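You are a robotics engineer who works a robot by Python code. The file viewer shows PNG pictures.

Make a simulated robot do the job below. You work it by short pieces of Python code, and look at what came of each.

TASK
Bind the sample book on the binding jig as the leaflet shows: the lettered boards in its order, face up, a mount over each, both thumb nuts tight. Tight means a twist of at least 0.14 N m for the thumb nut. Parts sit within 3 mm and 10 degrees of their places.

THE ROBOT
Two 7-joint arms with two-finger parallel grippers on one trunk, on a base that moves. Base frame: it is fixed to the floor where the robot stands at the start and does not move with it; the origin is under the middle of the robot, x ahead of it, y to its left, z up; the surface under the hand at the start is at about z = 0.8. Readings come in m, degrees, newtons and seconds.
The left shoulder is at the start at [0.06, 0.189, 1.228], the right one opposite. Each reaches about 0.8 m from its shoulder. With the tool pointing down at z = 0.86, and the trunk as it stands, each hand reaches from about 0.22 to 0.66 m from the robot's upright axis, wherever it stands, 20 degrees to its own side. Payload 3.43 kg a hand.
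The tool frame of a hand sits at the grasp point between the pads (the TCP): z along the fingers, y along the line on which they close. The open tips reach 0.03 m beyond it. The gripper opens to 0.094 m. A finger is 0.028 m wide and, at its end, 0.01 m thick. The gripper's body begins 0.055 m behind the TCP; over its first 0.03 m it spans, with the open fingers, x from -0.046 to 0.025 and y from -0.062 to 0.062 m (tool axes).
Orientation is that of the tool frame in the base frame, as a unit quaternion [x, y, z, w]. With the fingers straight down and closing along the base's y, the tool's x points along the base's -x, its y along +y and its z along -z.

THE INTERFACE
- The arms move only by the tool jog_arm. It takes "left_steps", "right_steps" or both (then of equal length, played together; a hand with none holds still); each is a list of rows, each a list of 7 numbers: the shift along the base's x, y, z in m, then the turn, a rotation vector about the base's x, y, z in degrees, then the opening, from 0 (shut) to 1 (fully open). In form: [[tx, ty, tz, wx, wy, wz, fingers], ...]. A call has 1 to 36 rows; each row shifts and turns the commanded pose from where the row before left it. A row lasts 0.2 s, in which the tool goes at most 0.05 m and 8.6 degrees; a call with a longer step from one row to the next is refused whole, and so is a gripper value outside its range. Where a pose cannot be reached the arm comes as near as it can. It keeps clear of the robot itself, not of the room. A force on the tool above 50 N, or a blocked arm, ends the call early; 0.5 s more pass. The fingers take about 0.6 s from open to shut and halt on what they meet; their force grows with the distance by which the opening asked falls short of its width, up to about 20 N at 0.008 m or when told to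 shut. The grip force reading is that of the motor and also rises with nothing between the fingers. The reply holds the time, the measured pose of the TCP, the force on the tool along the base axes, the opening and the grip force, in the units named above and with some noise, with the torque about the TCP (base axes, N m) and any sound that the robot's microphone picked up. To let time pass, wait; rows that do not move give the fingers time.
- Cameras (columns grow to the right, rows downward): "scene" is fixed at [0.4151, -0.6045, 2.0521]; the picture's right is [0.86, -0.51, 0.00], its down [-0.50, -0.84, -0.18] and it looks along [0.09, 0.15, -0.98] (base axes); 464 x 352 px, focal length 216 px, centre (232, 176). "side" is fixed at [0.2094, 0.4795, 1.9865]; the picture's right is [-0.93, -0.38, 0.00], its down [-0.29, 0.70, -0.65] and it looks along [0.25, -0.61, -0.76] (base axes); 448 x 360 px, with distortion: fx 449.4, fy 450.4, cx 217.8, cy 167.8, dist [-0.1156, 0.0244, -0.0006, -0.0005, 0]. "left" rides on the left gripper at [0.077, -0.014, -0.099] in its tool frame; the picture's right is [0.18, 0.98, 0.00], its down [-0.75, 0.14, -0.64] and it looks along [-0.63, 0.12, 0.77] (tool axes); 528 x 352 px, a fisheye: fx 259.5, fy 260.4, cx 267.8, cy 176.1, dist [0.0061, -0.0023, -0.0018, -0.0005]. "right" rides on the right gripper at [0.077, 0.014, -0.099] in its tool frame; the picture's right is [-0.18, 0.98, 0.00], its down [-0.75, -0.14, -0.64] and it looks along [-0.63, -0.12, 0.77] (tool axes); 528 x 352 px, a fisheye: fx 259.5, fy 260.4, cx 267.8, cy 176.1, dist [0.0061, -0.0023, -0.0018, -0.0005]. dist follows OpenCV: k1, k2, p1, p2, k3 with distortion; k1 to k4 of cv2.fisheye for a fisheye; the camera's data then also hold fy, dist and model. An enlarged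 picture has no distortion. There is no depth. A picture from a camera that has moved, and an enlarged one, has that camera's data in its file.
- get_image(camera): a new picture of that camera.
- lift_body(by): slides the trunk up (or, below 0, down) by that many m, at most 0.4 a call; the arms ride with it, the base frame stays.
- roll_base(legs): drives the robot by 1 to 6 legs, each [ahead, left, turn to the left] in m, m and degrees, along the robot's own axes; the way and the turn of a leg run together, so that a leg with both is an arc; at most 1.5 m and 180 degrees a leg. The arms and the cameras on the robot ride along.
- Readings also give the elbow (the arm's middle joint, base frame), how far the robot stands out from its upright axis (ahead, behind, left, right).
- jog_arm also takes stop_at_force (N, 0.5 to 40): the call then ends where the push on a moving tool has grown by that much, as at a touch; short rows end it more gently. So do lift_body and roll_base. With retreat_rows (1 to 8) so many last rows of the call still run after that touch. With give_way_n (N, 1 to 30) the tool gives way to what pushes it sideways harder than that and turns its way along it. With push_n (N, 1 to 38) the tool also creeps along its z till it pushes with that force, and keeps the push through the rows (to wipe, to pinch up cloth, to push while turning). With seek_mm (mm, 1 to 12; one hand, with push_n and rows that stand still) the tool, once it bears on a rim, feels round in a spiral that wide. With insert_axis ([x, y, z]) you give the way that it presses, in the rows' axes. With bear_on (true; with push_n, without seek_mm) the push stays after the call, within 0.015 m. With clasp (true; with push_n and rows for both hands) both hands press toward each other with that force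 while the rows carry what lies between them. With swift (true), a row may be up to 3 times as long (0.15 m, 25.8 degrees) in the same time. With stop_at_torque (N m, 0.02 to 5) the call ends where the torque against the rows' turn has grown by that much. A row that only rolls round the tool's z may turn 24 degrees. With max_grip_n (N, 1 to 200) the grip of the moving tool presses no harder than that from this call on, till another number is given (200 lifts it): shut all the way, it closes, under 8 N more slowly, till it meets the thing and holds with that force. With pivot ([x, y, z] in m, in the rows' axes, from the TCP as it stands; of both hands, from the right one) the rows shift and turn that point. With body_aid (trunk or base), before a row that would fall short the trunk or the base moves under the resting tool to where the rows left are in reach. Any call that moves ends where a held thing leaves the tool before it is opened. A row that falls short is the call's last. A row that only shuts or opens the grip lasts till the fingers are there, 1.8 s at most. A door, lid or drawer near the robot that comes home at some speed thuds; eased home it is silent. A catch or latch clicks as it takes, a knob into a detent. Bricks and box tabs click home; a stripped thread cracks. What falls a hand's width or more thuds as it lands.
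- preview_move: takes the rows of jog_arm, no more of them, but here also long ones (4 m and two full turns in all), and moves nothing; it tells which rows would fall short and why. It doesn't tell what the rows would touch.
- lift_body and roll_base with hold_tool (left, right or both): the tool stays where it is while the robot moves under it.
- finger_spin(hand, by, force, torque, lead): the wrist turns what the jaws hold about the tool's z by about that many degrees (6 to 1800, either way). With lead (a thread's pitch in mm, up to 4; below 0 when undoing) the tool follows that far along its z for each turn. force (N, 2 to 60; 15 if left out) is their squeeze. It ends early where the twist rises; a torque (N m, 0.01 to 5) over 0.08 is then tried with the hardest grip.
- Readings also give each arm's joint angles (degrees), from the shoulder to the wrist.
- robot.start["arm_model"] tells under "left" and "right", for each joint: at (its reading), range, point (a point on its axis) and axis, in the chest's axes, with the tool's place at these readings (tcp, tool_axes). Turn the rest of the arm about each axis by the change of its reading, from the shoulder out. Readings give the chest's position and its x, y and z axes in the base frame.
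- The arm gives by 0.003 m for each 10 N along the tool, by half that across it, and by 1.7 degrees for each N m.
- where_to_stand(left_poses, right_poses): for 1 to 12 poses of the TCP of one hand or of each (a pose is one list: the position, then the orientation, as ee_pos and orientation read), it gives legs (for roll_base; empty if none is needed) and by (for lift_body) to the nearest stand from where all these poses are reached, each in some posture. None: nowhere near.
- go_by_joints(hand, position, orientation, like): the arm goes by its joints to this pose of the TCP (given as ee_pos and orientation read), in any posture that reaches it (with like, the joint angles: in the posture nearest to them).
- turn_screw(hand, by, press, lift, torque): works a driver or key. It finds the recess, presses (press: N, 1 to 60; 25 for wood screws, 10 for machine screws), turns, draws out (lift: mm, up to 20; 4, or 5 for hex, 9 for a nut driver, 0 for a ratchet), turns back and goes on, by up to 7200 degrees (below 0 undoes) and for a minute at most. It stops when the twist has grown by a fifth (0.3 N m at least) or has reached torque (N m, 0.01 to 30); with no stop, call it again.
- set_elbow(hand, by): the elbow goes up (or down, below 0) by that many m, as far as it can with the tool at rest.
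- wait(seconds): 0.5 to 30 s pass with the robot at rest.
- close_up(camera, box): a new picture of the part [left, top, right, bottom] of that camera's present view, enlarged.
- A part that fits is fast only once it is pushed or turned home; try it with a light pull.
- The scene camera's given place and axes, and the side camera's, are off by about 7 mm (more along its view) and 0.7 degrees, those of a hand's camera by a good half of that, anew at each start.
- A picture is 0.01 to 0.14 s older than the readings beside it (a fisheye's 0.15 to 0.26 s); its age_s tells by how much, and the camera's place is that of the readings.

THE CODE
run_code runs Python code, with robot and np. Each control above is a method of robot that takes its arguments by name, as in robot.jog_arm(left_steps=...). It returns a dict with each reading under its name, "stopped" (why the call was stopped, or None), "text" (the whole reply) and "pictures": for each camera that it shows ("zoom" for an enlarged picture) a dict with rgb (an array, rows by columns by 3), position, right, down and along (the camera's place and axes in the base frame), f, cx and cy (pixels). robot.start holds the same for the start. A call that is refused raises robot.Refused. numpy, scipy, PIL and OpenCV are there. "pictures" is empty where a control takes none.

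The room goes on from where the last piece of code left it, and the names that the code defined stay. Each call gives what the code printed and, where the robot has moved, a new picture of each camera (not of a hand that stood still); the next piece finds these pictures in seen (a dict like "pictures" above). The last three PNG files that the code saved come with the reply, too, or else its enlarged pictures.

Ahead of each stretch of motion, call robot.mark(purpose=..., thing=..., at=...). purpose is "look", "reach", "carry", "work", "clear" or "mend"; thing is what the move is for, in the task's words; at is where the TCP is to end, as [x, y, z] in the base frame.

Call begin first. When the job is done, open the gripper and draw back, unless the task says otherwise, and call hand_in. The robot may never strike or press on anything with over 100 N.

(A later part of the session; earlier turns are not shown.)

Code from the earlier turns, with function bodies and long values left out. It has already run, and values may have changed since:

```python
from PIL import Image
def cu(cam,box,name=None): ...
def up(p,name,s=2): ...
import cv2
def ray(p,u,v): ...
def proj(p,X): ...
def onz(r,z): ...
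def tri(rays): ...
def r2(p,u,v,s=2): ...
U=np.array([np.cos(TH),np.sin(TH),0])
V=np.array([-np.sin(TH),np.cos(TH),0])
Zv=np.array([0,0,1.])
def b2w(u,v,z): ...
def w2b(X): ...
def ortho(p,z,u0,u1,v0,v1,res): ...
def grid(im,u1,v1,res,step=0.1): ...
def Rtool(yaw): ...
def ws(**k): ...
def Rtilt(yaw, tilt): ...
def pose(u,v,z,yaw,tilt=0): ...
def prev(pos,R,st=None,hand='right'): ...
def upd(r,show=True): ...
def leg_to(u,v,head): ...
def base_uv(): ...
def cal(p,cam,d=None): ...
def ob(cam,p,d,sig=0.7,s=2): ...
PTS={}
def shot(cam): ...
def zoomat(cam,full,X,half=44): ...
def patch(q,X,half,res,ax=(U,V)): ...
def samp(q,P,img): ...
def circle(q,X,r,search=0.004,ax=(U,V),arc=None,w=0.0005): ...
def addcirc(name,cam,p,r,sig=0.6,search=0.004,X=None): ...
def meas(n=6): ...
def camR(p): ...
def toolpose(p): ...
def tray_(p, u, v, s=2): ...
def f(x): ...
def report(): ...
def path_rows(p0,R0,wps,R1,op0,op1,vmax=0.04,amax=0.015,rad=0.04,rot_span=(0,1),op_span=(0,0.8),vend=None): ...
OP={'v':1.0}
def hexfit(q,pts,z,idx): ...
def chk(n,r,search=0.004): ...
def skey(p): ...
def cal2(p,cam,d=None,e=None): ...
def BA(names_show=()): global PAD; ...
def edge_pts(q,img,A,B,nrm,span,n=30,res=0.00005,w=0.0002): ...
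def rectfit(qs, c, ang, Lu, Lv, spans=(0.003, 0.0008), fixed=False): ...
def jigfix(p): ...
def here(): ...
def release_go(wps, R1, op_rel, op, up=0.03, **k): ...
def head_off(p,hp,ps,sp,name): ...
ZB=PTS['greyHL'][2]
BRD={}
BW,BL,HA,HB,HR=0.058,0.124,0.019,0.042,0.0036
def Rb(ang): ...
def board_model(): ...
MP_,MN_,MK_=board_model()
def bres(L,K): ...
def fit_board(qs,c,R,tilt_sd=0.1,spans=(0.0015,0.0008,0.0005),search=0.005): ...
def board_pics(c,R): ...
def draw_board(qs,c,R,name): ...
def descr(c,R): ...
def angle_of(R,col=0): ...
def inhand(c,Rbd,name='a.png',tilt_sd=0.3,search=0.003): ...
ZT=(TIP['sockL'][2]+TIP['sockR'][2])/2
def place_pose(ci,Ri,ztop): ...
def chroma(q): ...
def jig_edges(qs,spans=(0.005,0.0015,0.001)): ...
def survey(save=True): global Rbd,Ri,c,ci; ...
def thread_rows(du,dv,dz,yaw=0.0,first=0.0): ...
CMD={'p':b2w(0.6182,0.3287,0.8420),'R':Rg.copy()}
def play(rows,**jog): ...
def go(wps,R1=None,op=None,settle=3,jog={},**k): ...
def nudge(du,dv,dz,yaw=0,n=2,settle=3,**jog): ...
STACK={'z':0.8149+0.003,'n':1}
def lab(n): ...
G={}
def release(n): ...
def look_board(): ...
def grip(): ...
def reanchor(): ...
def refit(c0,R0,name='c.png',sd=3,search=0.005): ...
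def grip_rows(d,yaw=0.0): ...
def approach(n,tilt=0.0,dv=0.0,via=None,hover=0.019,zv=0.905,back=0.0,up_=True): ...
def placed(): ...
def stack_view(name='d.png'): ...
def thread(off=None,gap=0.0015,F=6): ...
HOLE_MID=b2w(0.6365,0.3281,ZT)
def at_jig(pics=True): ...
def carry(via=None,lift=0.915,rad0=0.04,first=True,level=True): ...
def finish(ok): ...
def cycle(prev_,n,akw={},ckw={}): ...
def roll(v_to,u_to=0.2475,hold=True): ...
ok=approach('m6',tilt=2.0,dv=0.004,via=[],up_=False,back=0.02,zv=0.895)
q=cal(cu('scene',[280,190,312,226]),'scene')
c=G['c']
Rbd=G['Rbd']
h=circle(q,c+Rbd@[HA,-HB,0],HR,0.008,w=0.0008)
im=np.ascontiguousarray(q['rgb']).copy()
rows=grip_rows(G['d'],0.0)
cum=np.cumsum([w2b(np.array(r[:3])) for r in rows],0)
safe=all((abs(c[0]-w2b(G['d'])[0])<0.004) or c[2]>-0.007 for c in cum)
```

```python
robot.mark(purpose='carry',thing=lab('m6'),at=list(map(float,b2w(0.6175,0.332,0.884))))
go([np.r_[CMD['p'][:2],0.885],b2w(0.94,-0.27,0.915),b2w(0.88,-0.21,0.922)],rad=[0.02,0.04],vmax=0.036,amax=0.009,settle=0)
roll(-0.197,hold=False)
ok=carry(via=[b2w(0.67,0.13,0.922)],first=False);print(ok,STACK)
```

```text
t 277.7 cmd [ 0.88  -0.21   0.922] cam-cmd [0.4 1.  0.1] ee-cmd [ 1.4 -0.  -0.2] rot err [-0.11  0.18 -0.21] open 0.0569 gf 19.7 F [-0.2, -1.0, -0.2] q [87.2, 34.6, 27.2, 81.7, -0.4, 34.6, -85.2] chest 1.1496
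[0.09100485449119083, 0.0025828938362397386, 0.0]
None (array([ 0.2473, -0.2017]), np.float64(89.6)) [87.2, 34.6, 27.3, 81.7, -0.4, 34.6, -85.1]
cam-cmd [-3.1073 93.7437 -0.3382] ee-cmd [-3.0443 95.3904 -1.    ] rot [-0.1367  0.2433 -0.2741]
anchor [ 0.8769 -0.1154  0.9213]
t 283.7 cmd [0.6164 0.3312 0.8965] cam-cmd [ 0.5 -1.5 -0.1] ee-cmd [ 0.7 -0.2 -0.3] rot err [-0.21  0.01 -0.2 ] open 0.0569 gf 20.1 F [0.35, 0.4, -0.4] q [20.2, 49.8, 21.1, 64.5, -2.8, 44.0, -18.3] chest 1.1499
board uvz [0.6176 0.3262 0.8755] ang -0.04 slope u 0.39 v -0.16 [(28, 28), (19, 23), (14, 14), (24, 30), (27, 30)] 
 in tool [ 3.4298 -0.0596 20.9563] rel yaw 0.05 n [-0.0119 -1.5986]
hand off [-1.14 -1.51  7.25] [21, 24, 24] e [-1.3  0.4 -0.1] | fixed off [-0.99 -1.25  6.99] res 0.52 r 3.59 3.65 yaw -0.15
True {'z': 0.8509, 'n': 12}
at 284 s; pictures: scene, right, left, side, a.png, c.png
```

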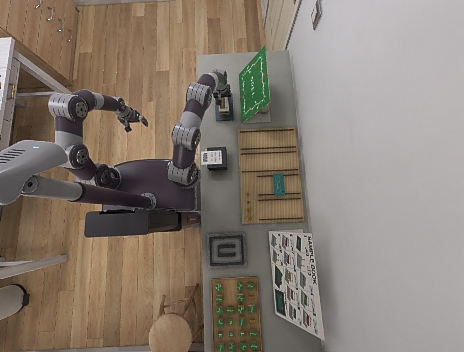

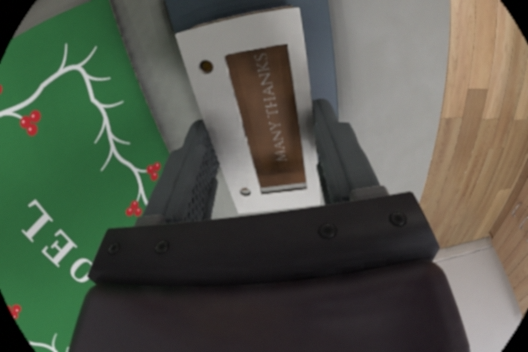

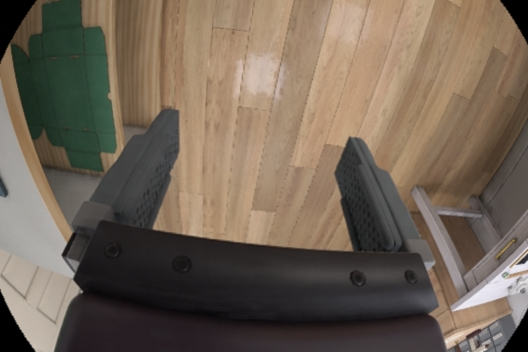

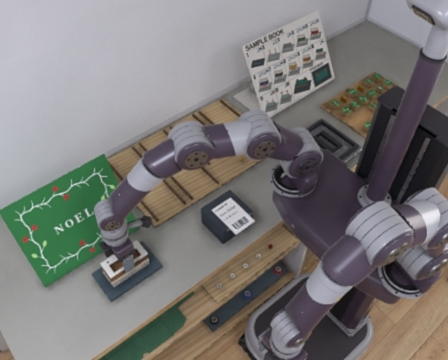

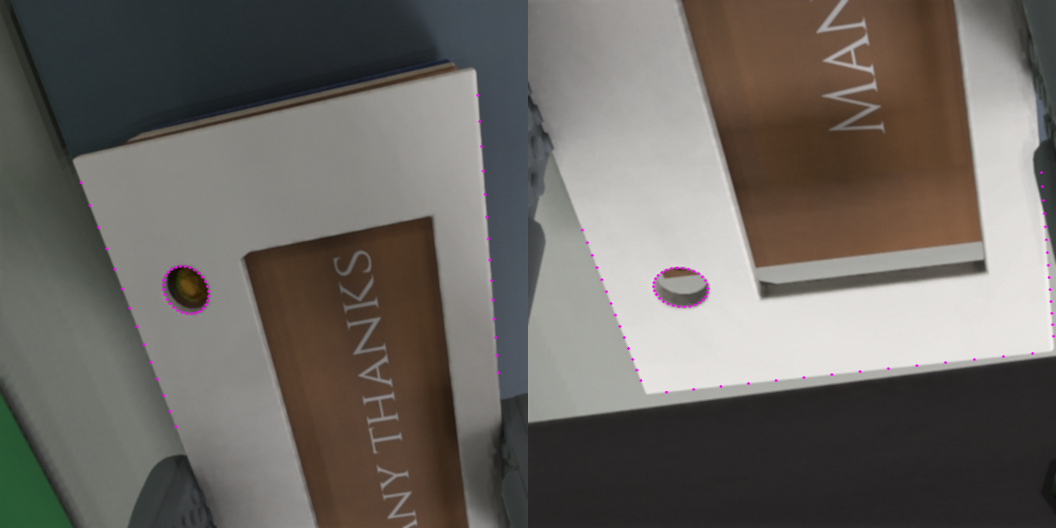

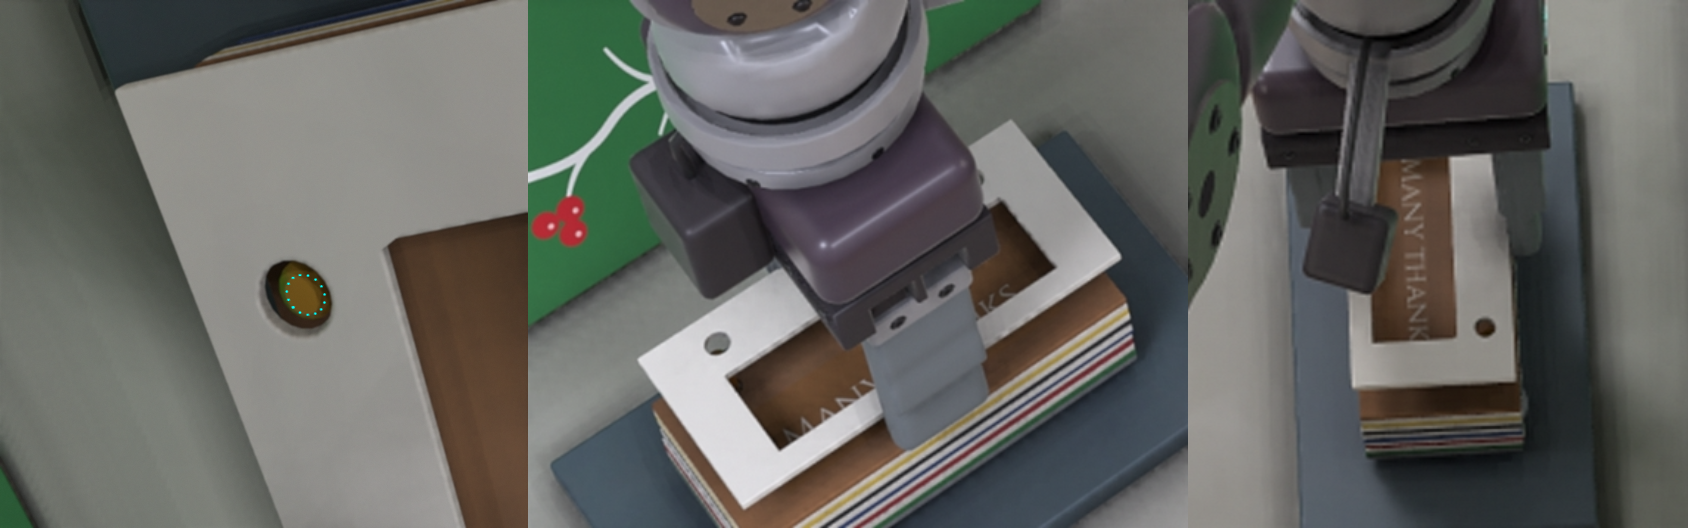

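```python
thread.__defaults__=(None,0.0003,5)
print('threaded' if finish(ok) else 'NOT threaded')
```

```text
t 284.8 cmd [0.6172 0.3322 0.8944] cam-cmd [-0.5 -0.5  0.3] ee-cmd [ 0.2 -1.3 -0.1] rot err [-0.21  0.03 -0.13] open 0.0569 gf 20.1 F [0.18, -0.16, -0.07] q [20.2, 50.2, 21.0, 64.1, -2.8, 44.1, -18.4] chest 1.1499
board uvz [0.6174 0.3282 0.8737] ang 0.03 slope u 0.38 v -0.15 [(28, 28), (19, 23), (14, 14), (24, 30), (27, 30)] 
 in tool [ 3.4301 -0.0575 20.9655] rel yaw 0.05 n [-0.0067 -1.5901]
hand off [-0.39 -0.56  6.07] [24, 24, 24] e [-0.3 -0.7  0.5] | fixed off [-0.2  -0.39  5.87] res 0.49 r 3.59 3.61 yaw -0.13
t 286.6 cmd [0.6174 0.3326 0.8815] cam-cmd [-0.1 -1.6 -0.6] ee-cmd [ 1.7 -0.8  2. ] rot err [-0.16  0.04 -0.22] open 0.0569 gf 19.7 F [0.3, 0.59, 0.51] q [20.4, 51.8, 21.3, 63.3, -2.8, 42.9, -18.5] chest 1.1499
board top 0.8600 above its place 6.1
threaded
at 287 s; pictures: scene, right, side, a.png, c.png, d.png
```

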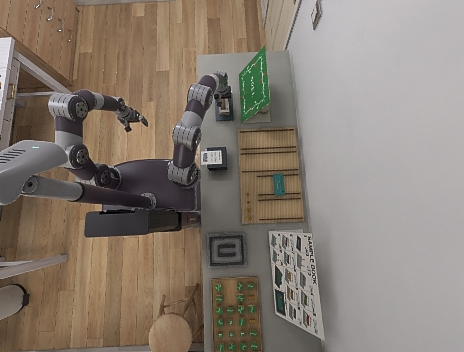

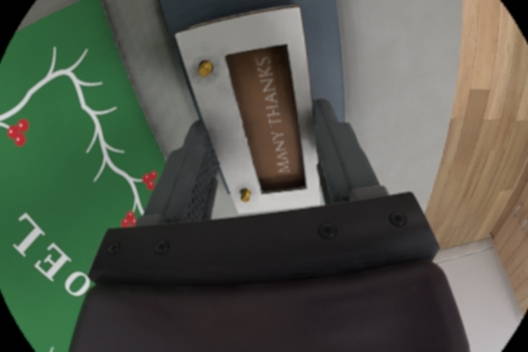

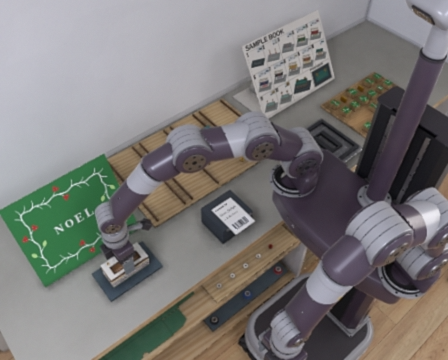

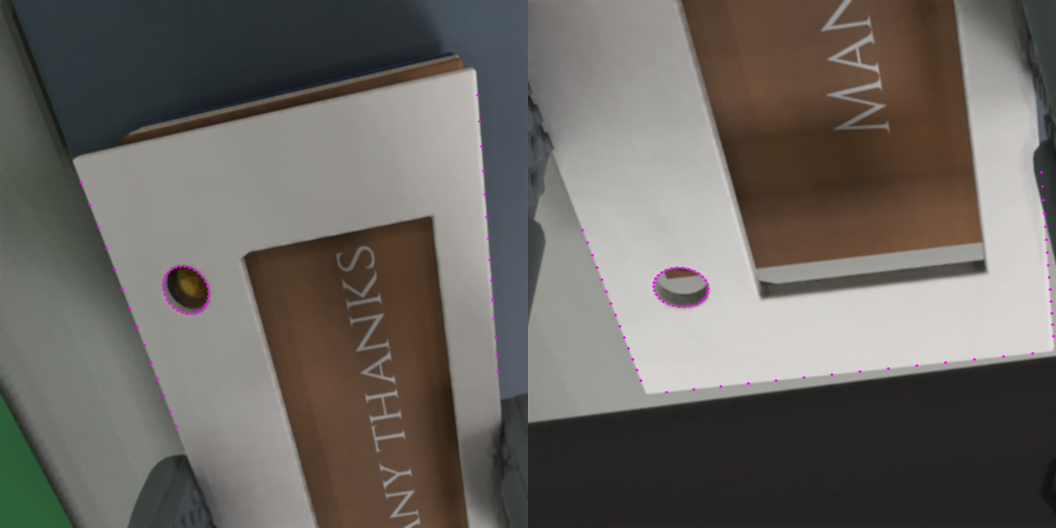

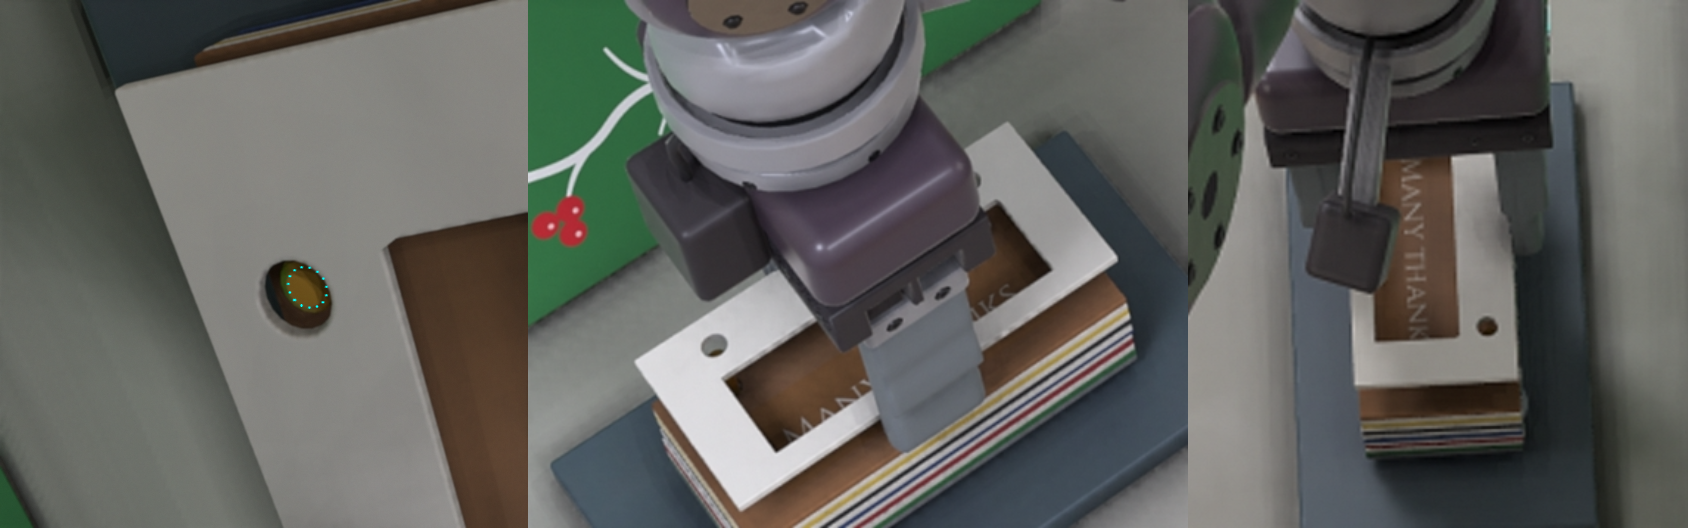

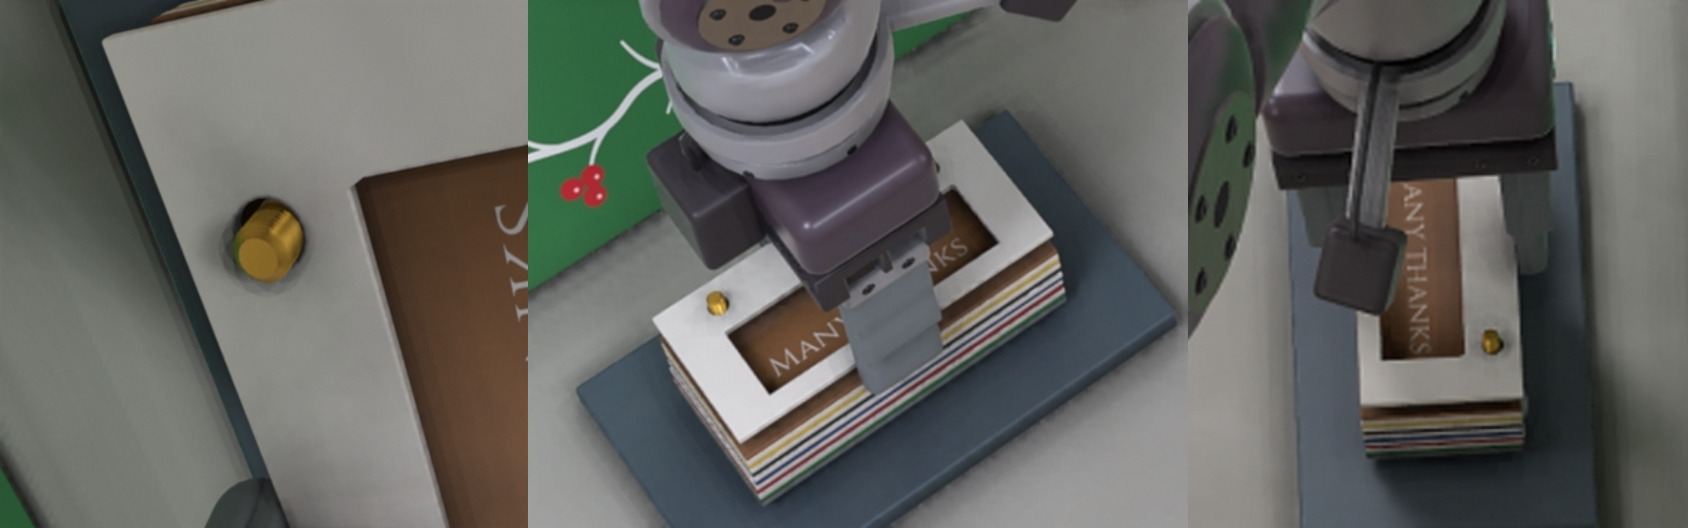

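```python
x=BRD['teal'];print(x)
q=cal(cu('scene',[266,170,294,200]),'scene');c,Rbd,good=fit_board([q],b2w(x[0],x[1],ZB),Rb(x[2]));print(descr(c,Rbd),good)
im=np.ascontiguousarray(q['rgb']).copy()
for u_,v_ in proj(q,c+MP_@Rbd.T): cv2.circle(im,(int(u_),int(v_)),1,(255,0,255),-1)
Image.fromarray(im).save('a.png')
print({k:np.round(w2b(v),4) for k,v in PTS.items()})
Zs_n=cu('side',[238,134,280,166]);Zc_n=cu('scene',[236,190,262,224]);f=lambda p:cv2.resize(p['rgb'],(int(p['rgb'].shape[1]*700/p['rgb'].shape[0]),700),interpolation=cv2.INTER_CUBIC)
Image.fromarray(np.hstack([f(Zs_n),f(Zc_n)[:,250:700]])).save('b.png')
```

```text
[ 0.9095 -0.1739  0.0054  0.0582  0.124 ]
uvz [ 0.9098 -0.1741  0.8192] ang 0.28 slope u 0.70 v -0.01 [(20, 28), (25, 28), (13, 14), (28, 30), (23, 30)]
{'barFR': array([0.6031, 0.2786, 0.8149]), 'barNL': array([0.5934, 0.3783, 0.815 ]), 'blueHL': array([ 0.8393, -0.2699,  0.818 ]), 'blueNL': array([ 0.7916, -0.2492,  0.818 ]), 'brownHL': array([0.9323, 0.1453, 0.8181]), 'brownHR': array([0.9307, 0.0614, 0.8181]), 'greenHL': array([0.7611, 0.1451, 0.8181]), 'greenHR': array([0.7614, 0.0611, 0.8181]), 'greyHL': array([0.8483, 0.1444, 0.8181]), 'greyHR': array([0.8486, 0.0604, 0.8181]), 'jigFL': array([0.6715, 0.418 , 0.8101]), 'jigFR': array([0.6715, 0.239 , 0.8102]), 'jigNL': array([0.5629, 0.4174, 0.8102]), 'jigNR': array([0.5629, 0.2387, 0.8102]), 'm1HL': array([0.7561, 0.0071, 0.8181]), 'm1HR': array([ 0.754 , -0.0773,  0.8181]), 'm2HL': array([0.8421, 0.0061, 0.8181]), 'm2HR': array([ 0.8405, -0.0775,  0.8181]), 'm3HL': array([1.0138, 0.0048, 0.8181]), 'm4HL': array([1.0156, 0.1429, 0.8181]), 'm4HR': array([1.0142, 0.0588, 0.8181]), 'n1': array([ 0.7274, -0.3095,  0.8199]), 'n2': array([ 0.7272, -0.3538,  0.82  ]), 'sb1': array([0.5881, 0.0425,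 0.4841]), 'sb2': array([ 0.5886, -0.0206,  0.4853]), 'sbar': array([0.5173, 0.0892, 0.1405]), 'sbd': array([0.4913, 0.0842, 0.4618]), 'sblack': array([0.5496, 0.0568, 0.1592]), 'sblue': array([ 0.5495, -0.1299,  0.1607]), 'snotch': array([0.5045, 0.3931, 0.4548]), 'sockL': array([0.6364, 0.3706, 0.815 ]), 'sockR': array([0.6365, 0.2863, 0.8149]), 'sw1': array([0.5388, 0.0409, 0.4724]), 'sw2': array([ 0.5344, -0.0219,  0.4784]), 'trayNR': array([ 0.6876, -0.3827,  0.8065]), 'w1': array([ 0.7285, -0.2215,  0.8163]), 'w2': array([ 0.7281, -0.2656,  0.8164]), 'yellowHL': array([ 0.8396, -0.1312,  0.8181]), 'blueHR': array([ 0.8378, -0.3539,  0.8181]), 'p1t': array([ 0.7666, -0.3149,  0.8641]), 'p2t': array([ 0.7635, -0.3459,  0.8641])}
at 287 s; pictures: a.png, b.png
```

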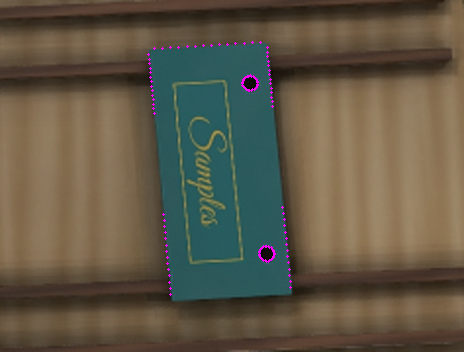

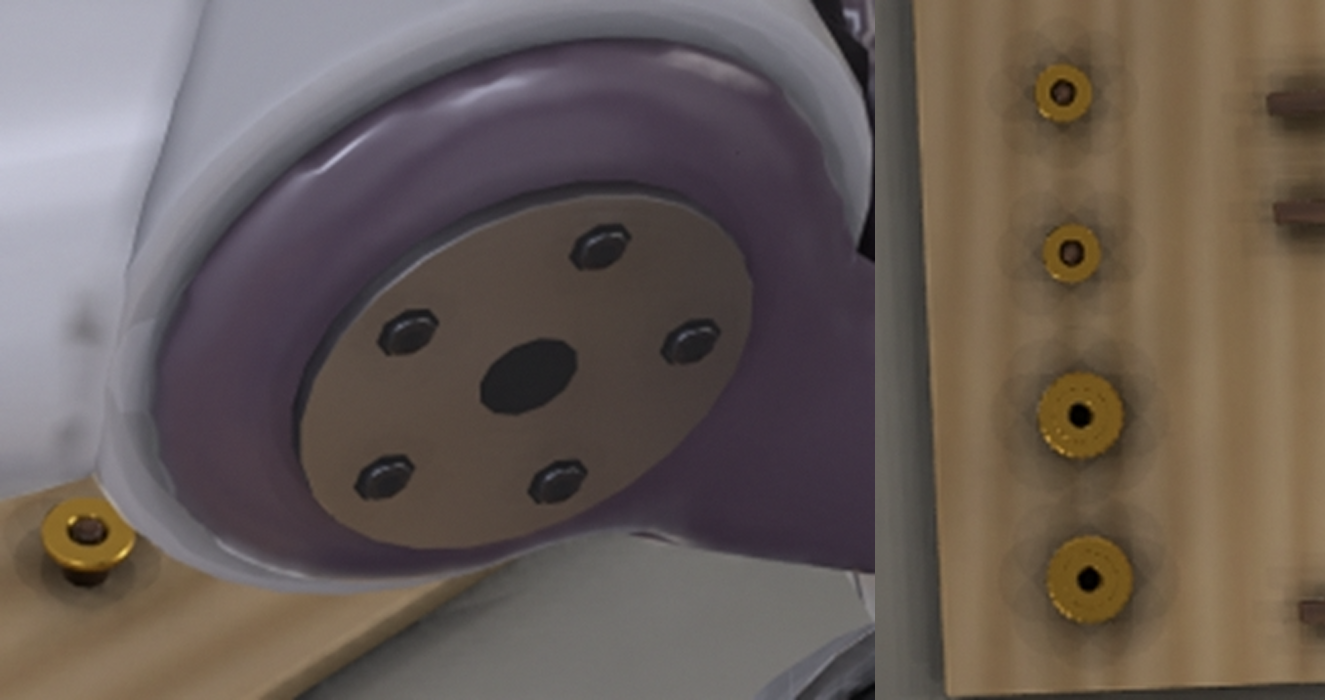

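```python
cycle('m6','teal')
```

```text
t 287.2 cmd [0.6174 0.3326 0.8815] cam-cmd [ 1.3 -2.2  0.4] ee-cmd [ 2.3 -0.8  1.6] rot err [-0.17  0.11 -0.2 ] open 0.0739 gf 0.0 F [0.12, -0.19, 0.48] q [20.5, 52.0, 21.2, 63.2, -2.7, 43.0, -18.6] chest 1.1499
t 291.9 cmd [ 0.9095 -0.1739  0.8585] cam-cmd [ 1.1 -2.9  1.3] ee-cmd [ 1.5 -2.4  2.4] rot err [ 0.   -0.26  0.19] open 0.0739 gf 0.1 F [0.18, 0.04, -0.11] q [94.5, 49.7, 25.0, 68.1, 0.1, 37.0, -94.9] chest 1.1496
on tray uvz [ 0.9102 -0.1742  0.8175] ang 0.44 slope u 0.09 v -0.00 [(28, 28), (28, 28), (14, 14), (23, 30), (25, 30)] d [ -0.5   2.6 -20.9] dyaw -0.05
t 293.9 cmd [ 0.909  -0.1713  0.8376] cam-cmd [ 1.  -2.5  0.2] ee-cmd [ 1.7 -0.9  1. ] rot err [ 0.01 -0.18  0.17] open 0.0569 gf 19.9 F [-0.23, -0.02, 0.02] q [94.2, 52.8, 25.3, 66.3, 0.0, 35.5, -94.5] chest 1.1496
board uvz [ 0.9101 -0.1743  0.8171] ang 0.21 slope u 0.62 v 0.08 [(28, 28), (26, 28), (0, 14), (24, 30), (24, 30)] 
 in tool [ 0.4362 -0.0242 20.6127] rel yaw 0.10 n [0.0679 0.4487]
t 299.2 cmd [0.6172 0.3282 0.8962] cam-cmd [ 1.3 -1.2 -1.3] ee-cmd [ 0.7  0.6 -0.5] rot err [0.19 0.07 0.04] open 0.0569 gf 20.1 F [-0.12, 0.42, -0.29] q [21.4, 49.7, 21.3, 64.6, 0.2, 44.2, -21.8] chest 1.1482
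board uvz [0.6183 0.3267 0.8739] ang 0.16 slope u 2.05 v 0.30 [(28, 28), (24, 28), (2, 14), (22, 30), (22, 30)] 
 in tool [ 0.4344  0.1216 21.0579] rel yaw 0.12 n [0.1196 2.1287]
hand off [-0.68 -1.48  7.08] [24, 24, 24] e [-1.5 -0.1  0.8] | fixed off [-0.07 -1.47  6.91] res 0.74 r 3.54 3.28 yaw 0.10
t 300.3 cmd [0.6176 0.3293 0.8942] cam-cmd [ 0.6 -3.5 -0.5] ee-cmd [ 1.  -0.8 -0.6] rot err [0.15 0.06 0.05] open 0.0569 gf 20.5 F [-0.2, -0.04, -0.12] q [21.4, 49.8, 21.3, 64.5, 0.2, 44.1, -21.8] chest 1.1482
board uvz [0.6181 0.3255 0.8726] ang 0.14 slope u 2.04 v 0.15 [(19, 28), (23, 28), (1, 14), (18, 30), (28, 30)] 
 in tool [ 0.391   0.0942 21.0951] rel yaw 0.09 n [0.0002 2.1031]
hand off [ 0.37 -1.42  5.59] [23, 24, 24] e [-0.2  1.2  0.6] | fixed off [ 0.79 -1.47  5.7 ] res 0.64 r 3.60 3.31 yaw 0.06
t 301.4 cmd [0.6172 0.3304 0.8936] cam-cmd [ 0.9 -1.   0.3] ee-cmd [ 2.1 -1.5  0.2] rot err [0.17 0.08 0.  ] open 0.0569 gf 20.4 F [-0.03, -0.01, -0.22] q [21.4, 50.2, 21.1, 64.1, 0.2, 44.3, -21.7] chest 1.1482
board uvz [0.618  0.3291 0.8728] ang 0.09 slope u 2.00 v 0.17 [(27, 28), (23, 28), (1, 14), (18, 30), (28, 30)] 
 in tool [ 0.3918  0.0965 21.0818] rel yaw 0.09 n [0.004  2.0866]
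hand off [0.35 0.03 5.13] [24, 24, 24] e [-0.1 -1.  -0.1] | fixed off [0.66 0.16 4.82] res 0.39 r 3.66 3.66 yaw 0.04
t 303.2 cmd [0.617  0.3303 0.8841] cam-cmd [-0.5 -1.8 -0.7] ee-cmd [ 0.4 -0.6  0.7] rot err [0.21 0.01 0.13] open 0.0569 gf 20.1 F [0.28, 0.22, 0.28] q [21.2, 51.4, 21.4, 63.6, 0.1, 43.3, -21.6] chest 1.1482
board top 0.8623 above its place 5.4
threaded
at 303 s; pictures: scene, side, a.png, c.png, d.png
```

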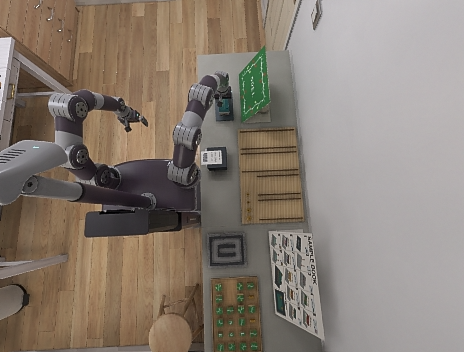

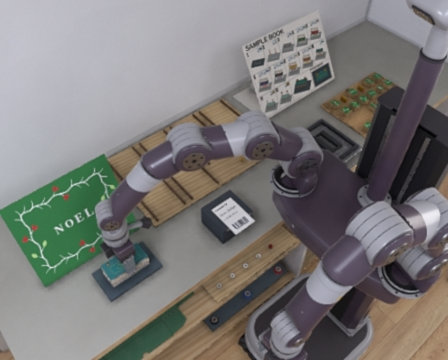

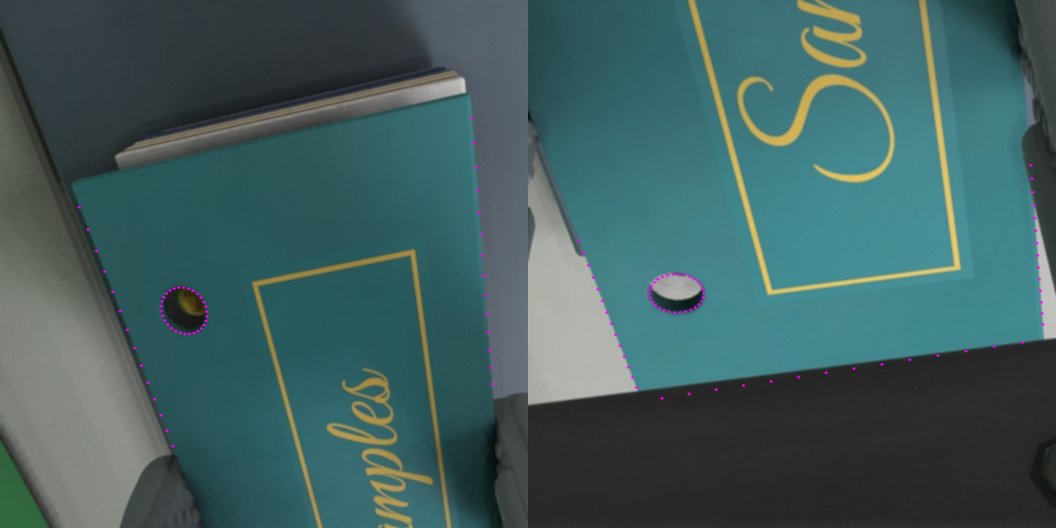

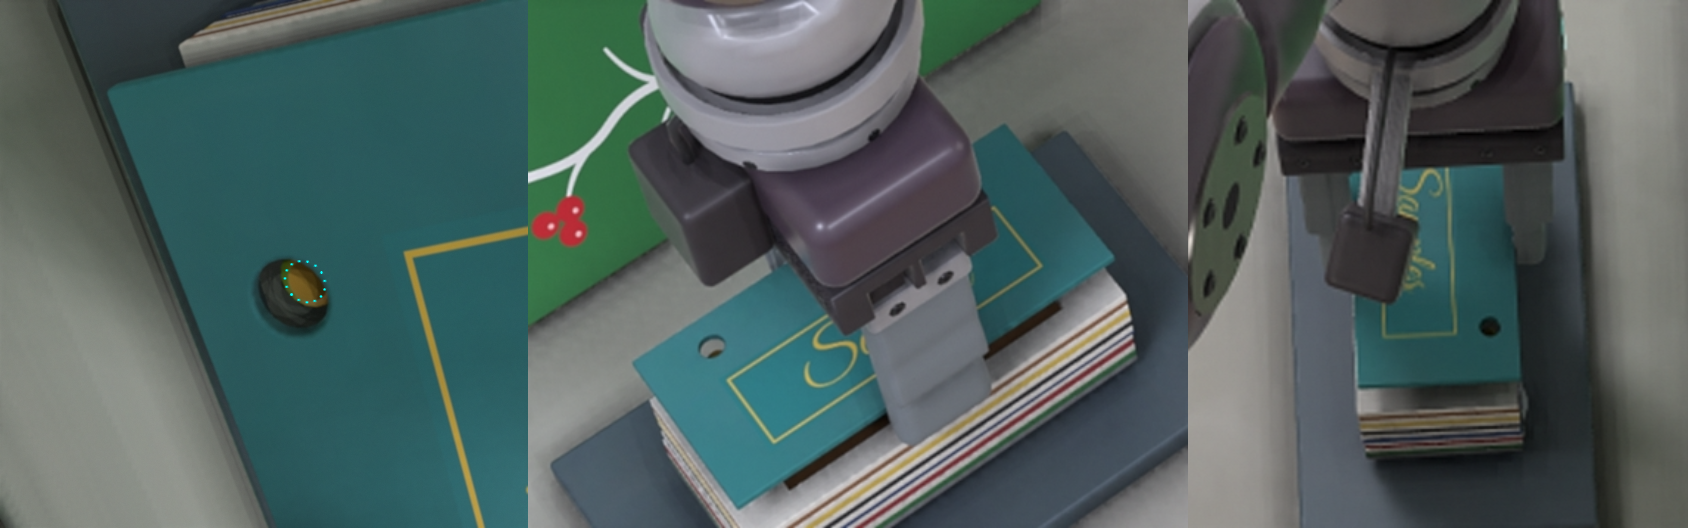

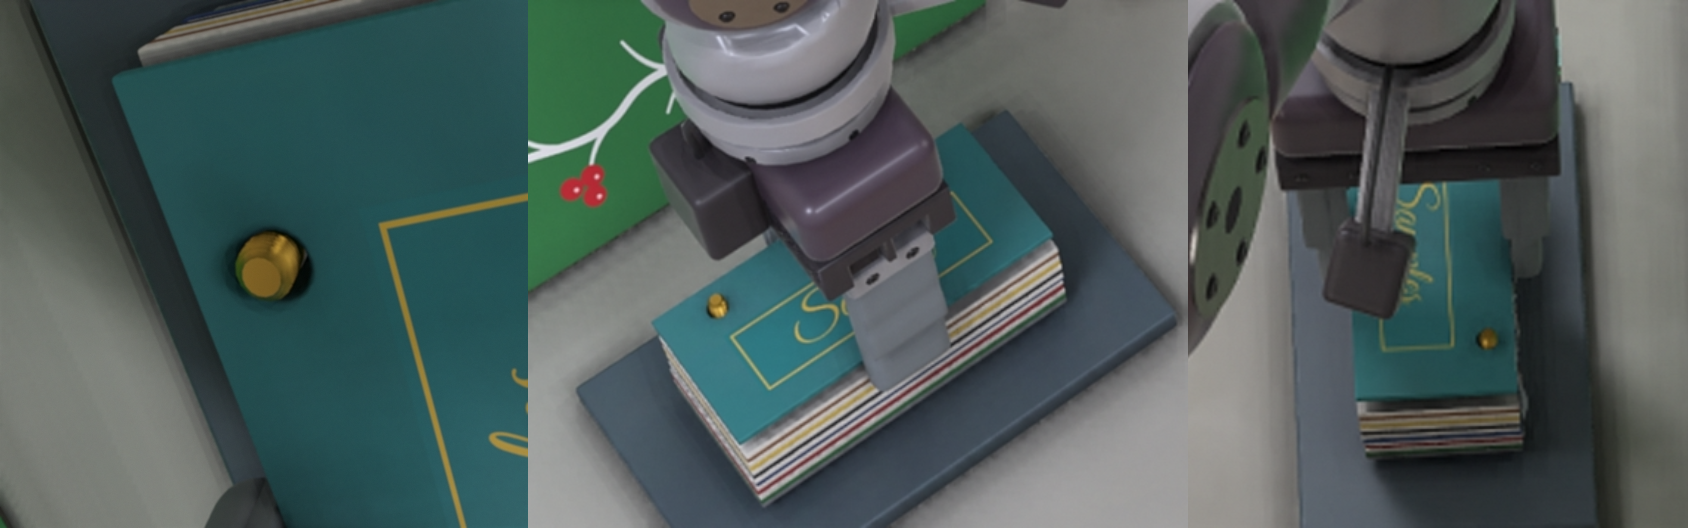

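```python
qc=cal(Zc_n,'scene');SM={}
for n,r_,z in (('w1',0.0078,0.8164),('w2',0.0078,0.8164),('n1',0.0117,0.820),('n2',0.0117,0.820)):
    X=np.r_[PTS[n][:2],z];a=circle(qc,X,r_,0.002,w=0.0008);b=circle(qc,X,0.0036 if n[0]=='w' else 0.003,0.002,w=0.0008)
    SM[n]=a[0];print(n,np.round(w2b(a[0]),4),'r %.2f'%(a[1]*1000),'| hole',np.round(w2b(b[0]),4),'r %.2f'%(b[1]*1000))
OPW=0.030/0.094;RV=Rtool(-90)
release('teal');placed()
tg=SM['w1']+Zv*0.022
robot.mark(purpose='reach',thing='first washer',at=list(map(float,tg)))
r=go([np.r_[CMD['p'][:2],0.922],b2w(0.69,0.10,0.922),np.r_[tg[:2],0.905],tg+Zv*0.017],RV,op=OPW,rad=[0.03,0.08,0.04],rot_span=(0.15,0.85),op_span=(0.25,0.7))
full=shot('right');Z1=zoomat('right',full,SM['w1'],44);Z2=zoomat('right',full,(SM['w2']+SM['n1'])/2,70)
Image.fromarray(np.hstack([Z1['rgb'],Z2['rgb']])).save('a.png');stack_view('e.png')
```

```text
w1 [ 0.7291 -0.2216  0.8164] r 7.80 | hole [ 0.7291 -0.2215  0.8164] r 3.61
w2 [ 0.7286 -0.2658  0.8164] r 7.79 | hole [ 0.7286 -0.2657  0.8164] r 3.61
n1 [ 0.7279 -0.3098  0.82  ] r 11.41 | hole [ 0.7279 -0.3098  0.82  ] r 3.20
n2 [ 0.7275 -0.3537  0.82  ] r 11.50 | hole [ 0.7275 -0.3537  0.82  ] r 3.13
t 303.8 cmd [0.617  0.3303 0.8841] cam-cmd [-0.8 -1.8 -1.2] ee-cmd [ 0.1 -0.7  0.3] rot err [0.11 0.07 0.12] open 0.0745 gf 0.0 F [-0.01, 0.15, 0.4] q [21.1, 51.4, 21.4, 63.5, 0.1, 43.4, -21.5] chest 1.1482
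t 308.7 cmd [ 0.7291 -0.2216  0.8554] cam-cmd [0.8 0.1 3.1] ee-cmd [1.6 0.8 3.5] rot err [ 0.1  -0.08  0.08] open 0.0306 gf 0.0 F [0.24, 0.1, -0.28] q [105.9, 23.1, 44.6, 101.7, 0.9, 10.5, -107.0] chest 1.1495
at 309 s; pictures: scene, right, side, a.png, e.png
```

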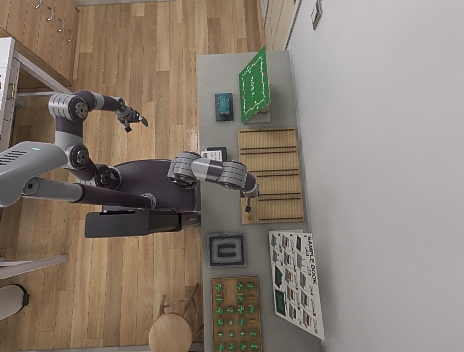

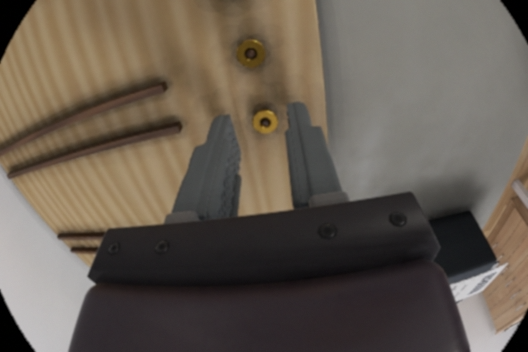

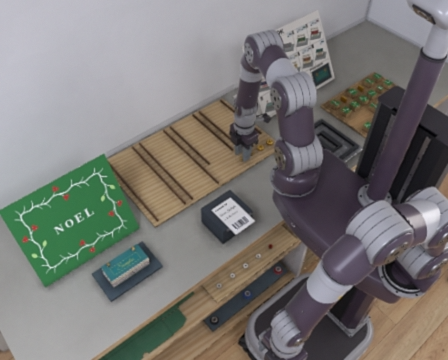

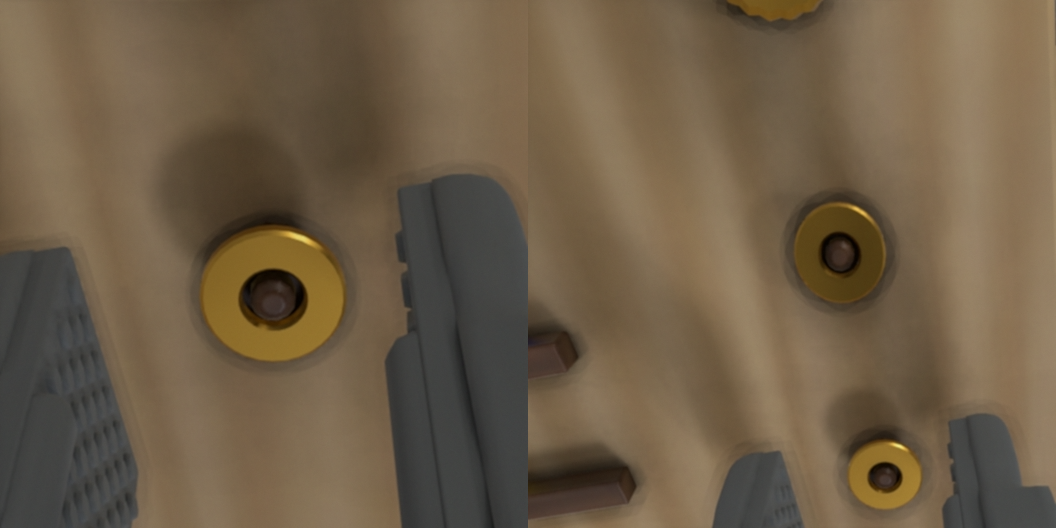

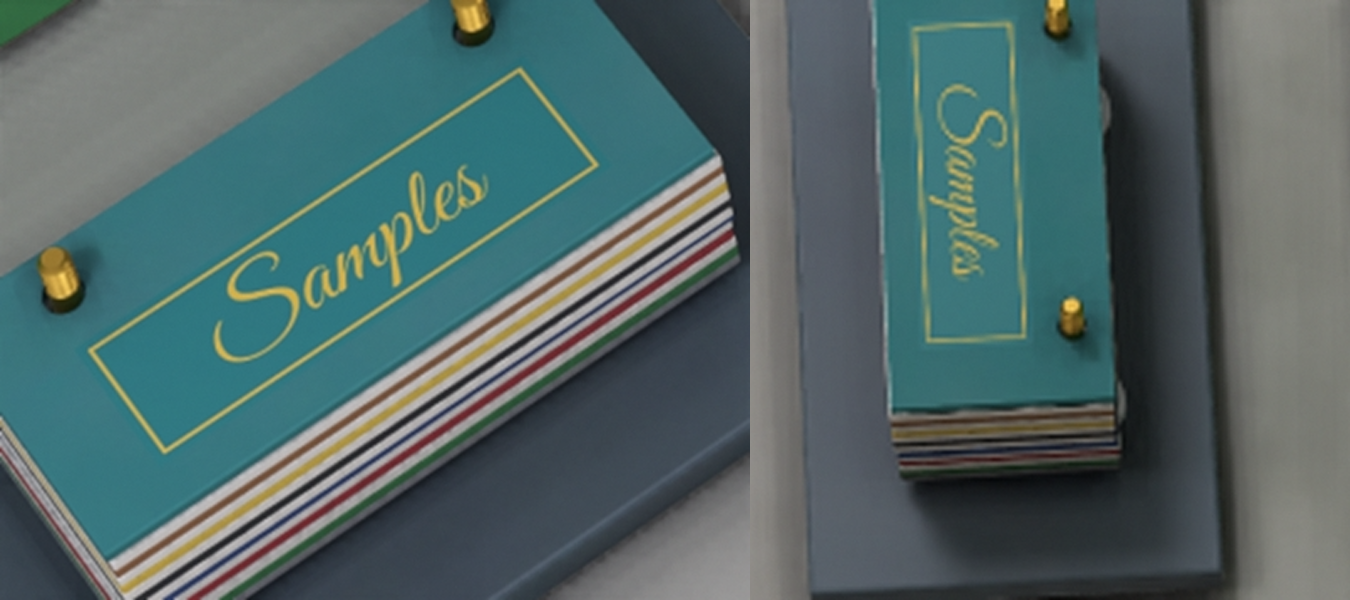

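```python
def dots(im,q,P,col=(255,0,255),s=10):
    for u_,v_ in proj(q,P): cv2.circle(im,(int(u_*16),int(v_*16)),s,col,-1,cv2.LINE_AA,4)
def ring(c,r,n=24,ax=(U,V)):
    a=np.linspace(0,2*np.pi,n,endpoint=False);return c+r*(np.cos(a)[:,None]*ax[0]+np.sin(a)[:,None]*ax[1])
def around(X,half=44):   # enlarged hand picture centred on X, even when X is at the rim of the frame
    full=shot('right');u,v=proj(cal(full,'right'),X)[0]
    if v>half: return cu('right',[int(u-half),int(v-half),int(u+half),int(v+half)])
    w=int(1.5*(half+max(0,6-v)));v=max(v,6)
    return cu('right',[int(u-w),int(v-5),int(u+w),int(v+5)])
RO={'w':0.0078,'n':0.0114};RI={'w':0.0036,'n':0.0031}
def see_small(names,name='a.png'):
    out={};ims=[]
    for n in names:
        p=around(SM[n]);q=cal2(p,'right');a=circle(q,SM[n],RO[n[0]],0.005,arc=(-20,200));b=circle(q,a[0],RI[n[0]],0.001)
        print(n,'outer',np.round(w2b(a[0]-SM[n])*1000,2),'r %.2f'%(a[1]*1000),'res %.2f'%(a[2]*1000),'| hole',np.round(w2b(b[0]-SM[n])*1000,2),'r %.2f'%(b[1]*1000),'res %.2f'%(b[2]*1000))
        im=np.ascontiguousarray(p['rgb']).copy();dots(im,q,ring(a[0],a[1]));dots(im,q,ring(b[0],b[1],16),(0,255,255));ims.append(cv2.resize(im,(int(im.shape[1]*528/im.shape[0]),528)))
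        out[n]=(a,b,q['position'])
    Image.fromarray(np.hstack(ims)).save(name);return out
o=see_small(['w1','w2','n1'])
Zs_t=cu('side',[104,250,120,266]);Zs_t2=cu('side',[128,236,144,252]);Zc_t=cu('scene',[220,94,236,114])
ims=[]
for p,cam in ((Zs_t,'side'),(Zs_t2,'side'),(Zc_t,'scene')):
    q=cal(p,cam);k=2;im=cv2.resize(p['rgb'],None,fx=k,fy=k,interpolation=cv2.INTER_CUBIC)
    for vv in (-0.042,0.042):
        for u_,v_ in proj(q,ring(np.r_[HOLE_MID[:2],ZT]+V*vv,0.002,12)): cv2.circle(im,(int((u_*k+0.5)*16),int((v_*k+0.5)*16)),12,(0,255,255),-1,cv2.LINE_AA,4)
        for u_,v_ in proj(q,ring(np.r_[HOLE_MID[:2],STACK['z']]+V*vv,0.0036,12)): cv2.circle(im,(int((u_*k+0.5)*16),int((v_*k+0.5)*16)),12,(255,0,255),-1,cv2.LINE_AA,4)
    c=im.shape[1]//2;ims.append(im[:700,c-280:c+280])
Image.fromarray(np.hstack(ims)).save('b.png')
```

```text
w1 outer [-0.19  2.15  0.  ] r 7.66 res 0.01 | hole [-0.21  2.16  0.  ] r 3.76 res 0.01
w2 outer [-0.13  1.92  0.  ] r 8.05 res 0.01 | hole [-0.19  1.62  0.  ] r 3.42 res 0.07
n1 outer [0.11 1.99 0.  ] r 11.39 res 0.09 | hole [0.25 1.72 0.  ] r 3.27 res 0.03
at 309 s; pictures: a.png, b.png
```

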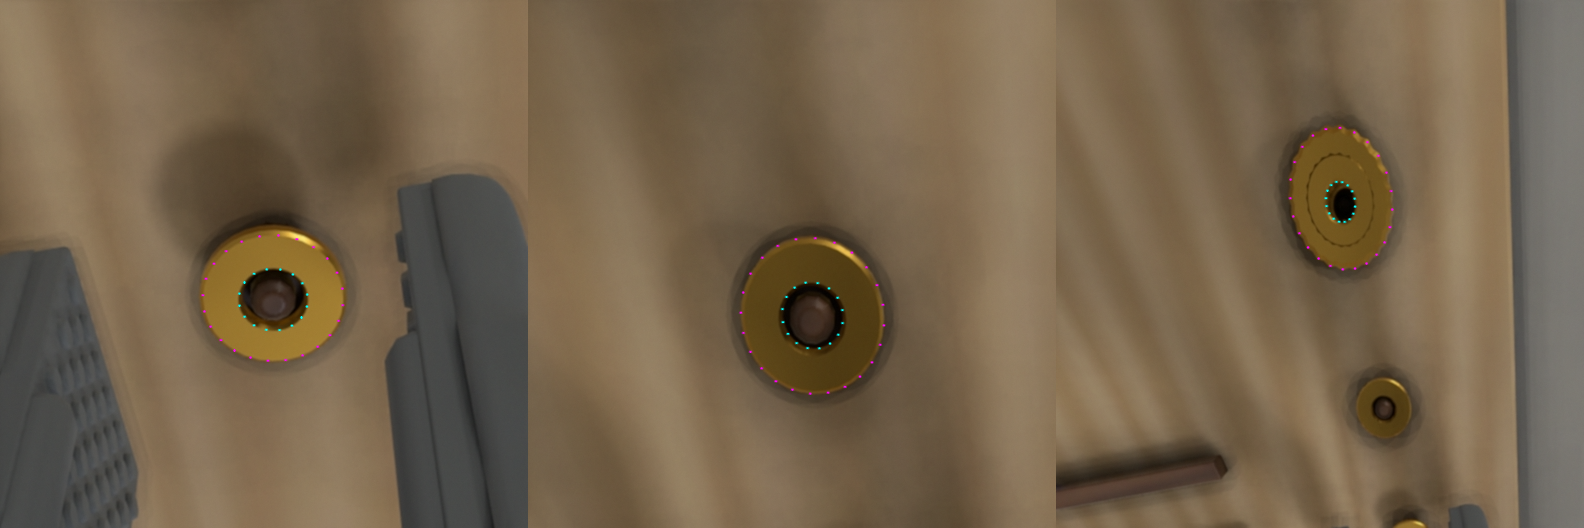

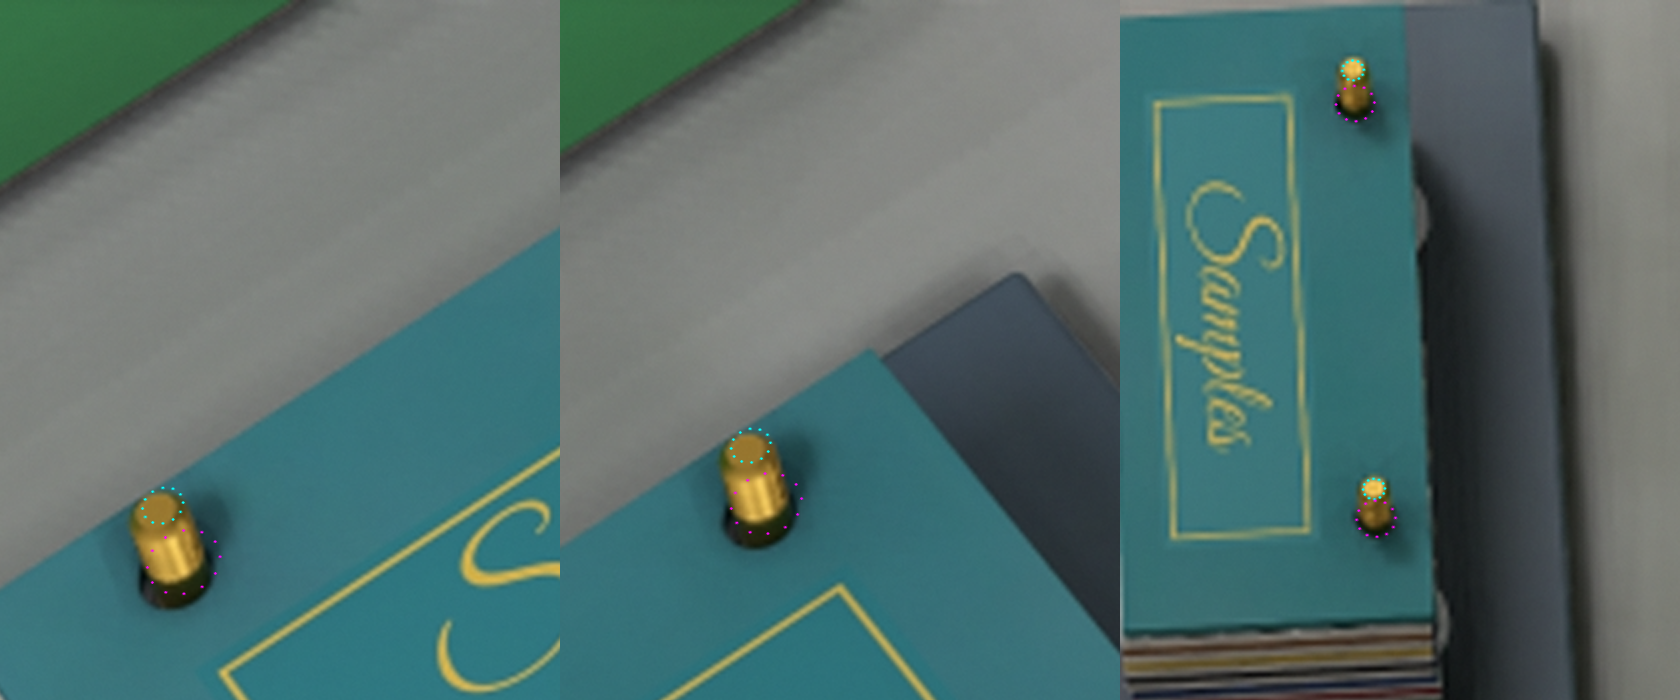

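```python
def small_rows(d):
    op0=OP['v'];lat=np.r_[d[:2],0];dz=np.r_[0,0,d[2]]
    return [list(map(float,np.r_[lat*a+dz*b,0,0,0,op0])) for a,b in ((0.8,0.3),(0.2,0.45),(0,0.25))]+[[0]*6+[op0-0.04]]+[[0]*6+[0.0]]*3
def held_small(k,cin,name='a.png'):
    t,R=here();X=t+R@cin;p=around(X,30);q=cal2(p,'right');ax=(R[:,0],R[:,1])
    b=circle(q,X,0.00376 if k=='w' else 0.0032,0.004,ax=ax);a=circle(q,b[0],0.00766 if k=='w' else 0.0114,0.0008,ax=ax,arc=(150,290))
    im=np.ascontiguousarray(p['rgb']).copy();dots(im,q,ring(a[0],a[1],24,ax));dots(im,q,ring(b[0],b[1],16,ax),(0,255,255));Image.fromarray(im).save(name)
    print('in tool: hole',np.round(R.T@(b[0]-t)*1000,2),'r %.2f res %.2f'%(b[1]*1000,b[2]*1000),'| outer',np.round(R.T@(a[0]-t)*1000,2),'r %.2f res %.2f'%(a[1]*1000,a[2]*1000))
    return R.T@(b[0]-t),b[1],a[1]
r=play(small_rows(b2w(-0.0010,0.0017,-0.0188)))
h=held_small('w',np.array([0,0,0.022]))
Zs_w=cu('side',[234,142,258,166],'b.png')
```

```text
t 310.9 cmd [ 0.7281 -0.2199  0.8366] cam-cmd [ 1.6 -1.9  0.5] ee-cmd [2.8 1.6 1.5] rot err [0.09 0.06 0.06] open 0.0148 gf 19.6 F [-0.11, -0.31, 3.14] q [105.6, 26.6, 45.8, 99.5, 0.2, 8.1, -106.0] chest 1.1495
in tool: hole [-0.35 -0.31 22.  ] r 3.76 res 0.08 | outer [-0.81 -0.78 22.  ] r 7.24 res 0.02
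at 311 s; pictures: scene, right, side, a.png, b.png
```

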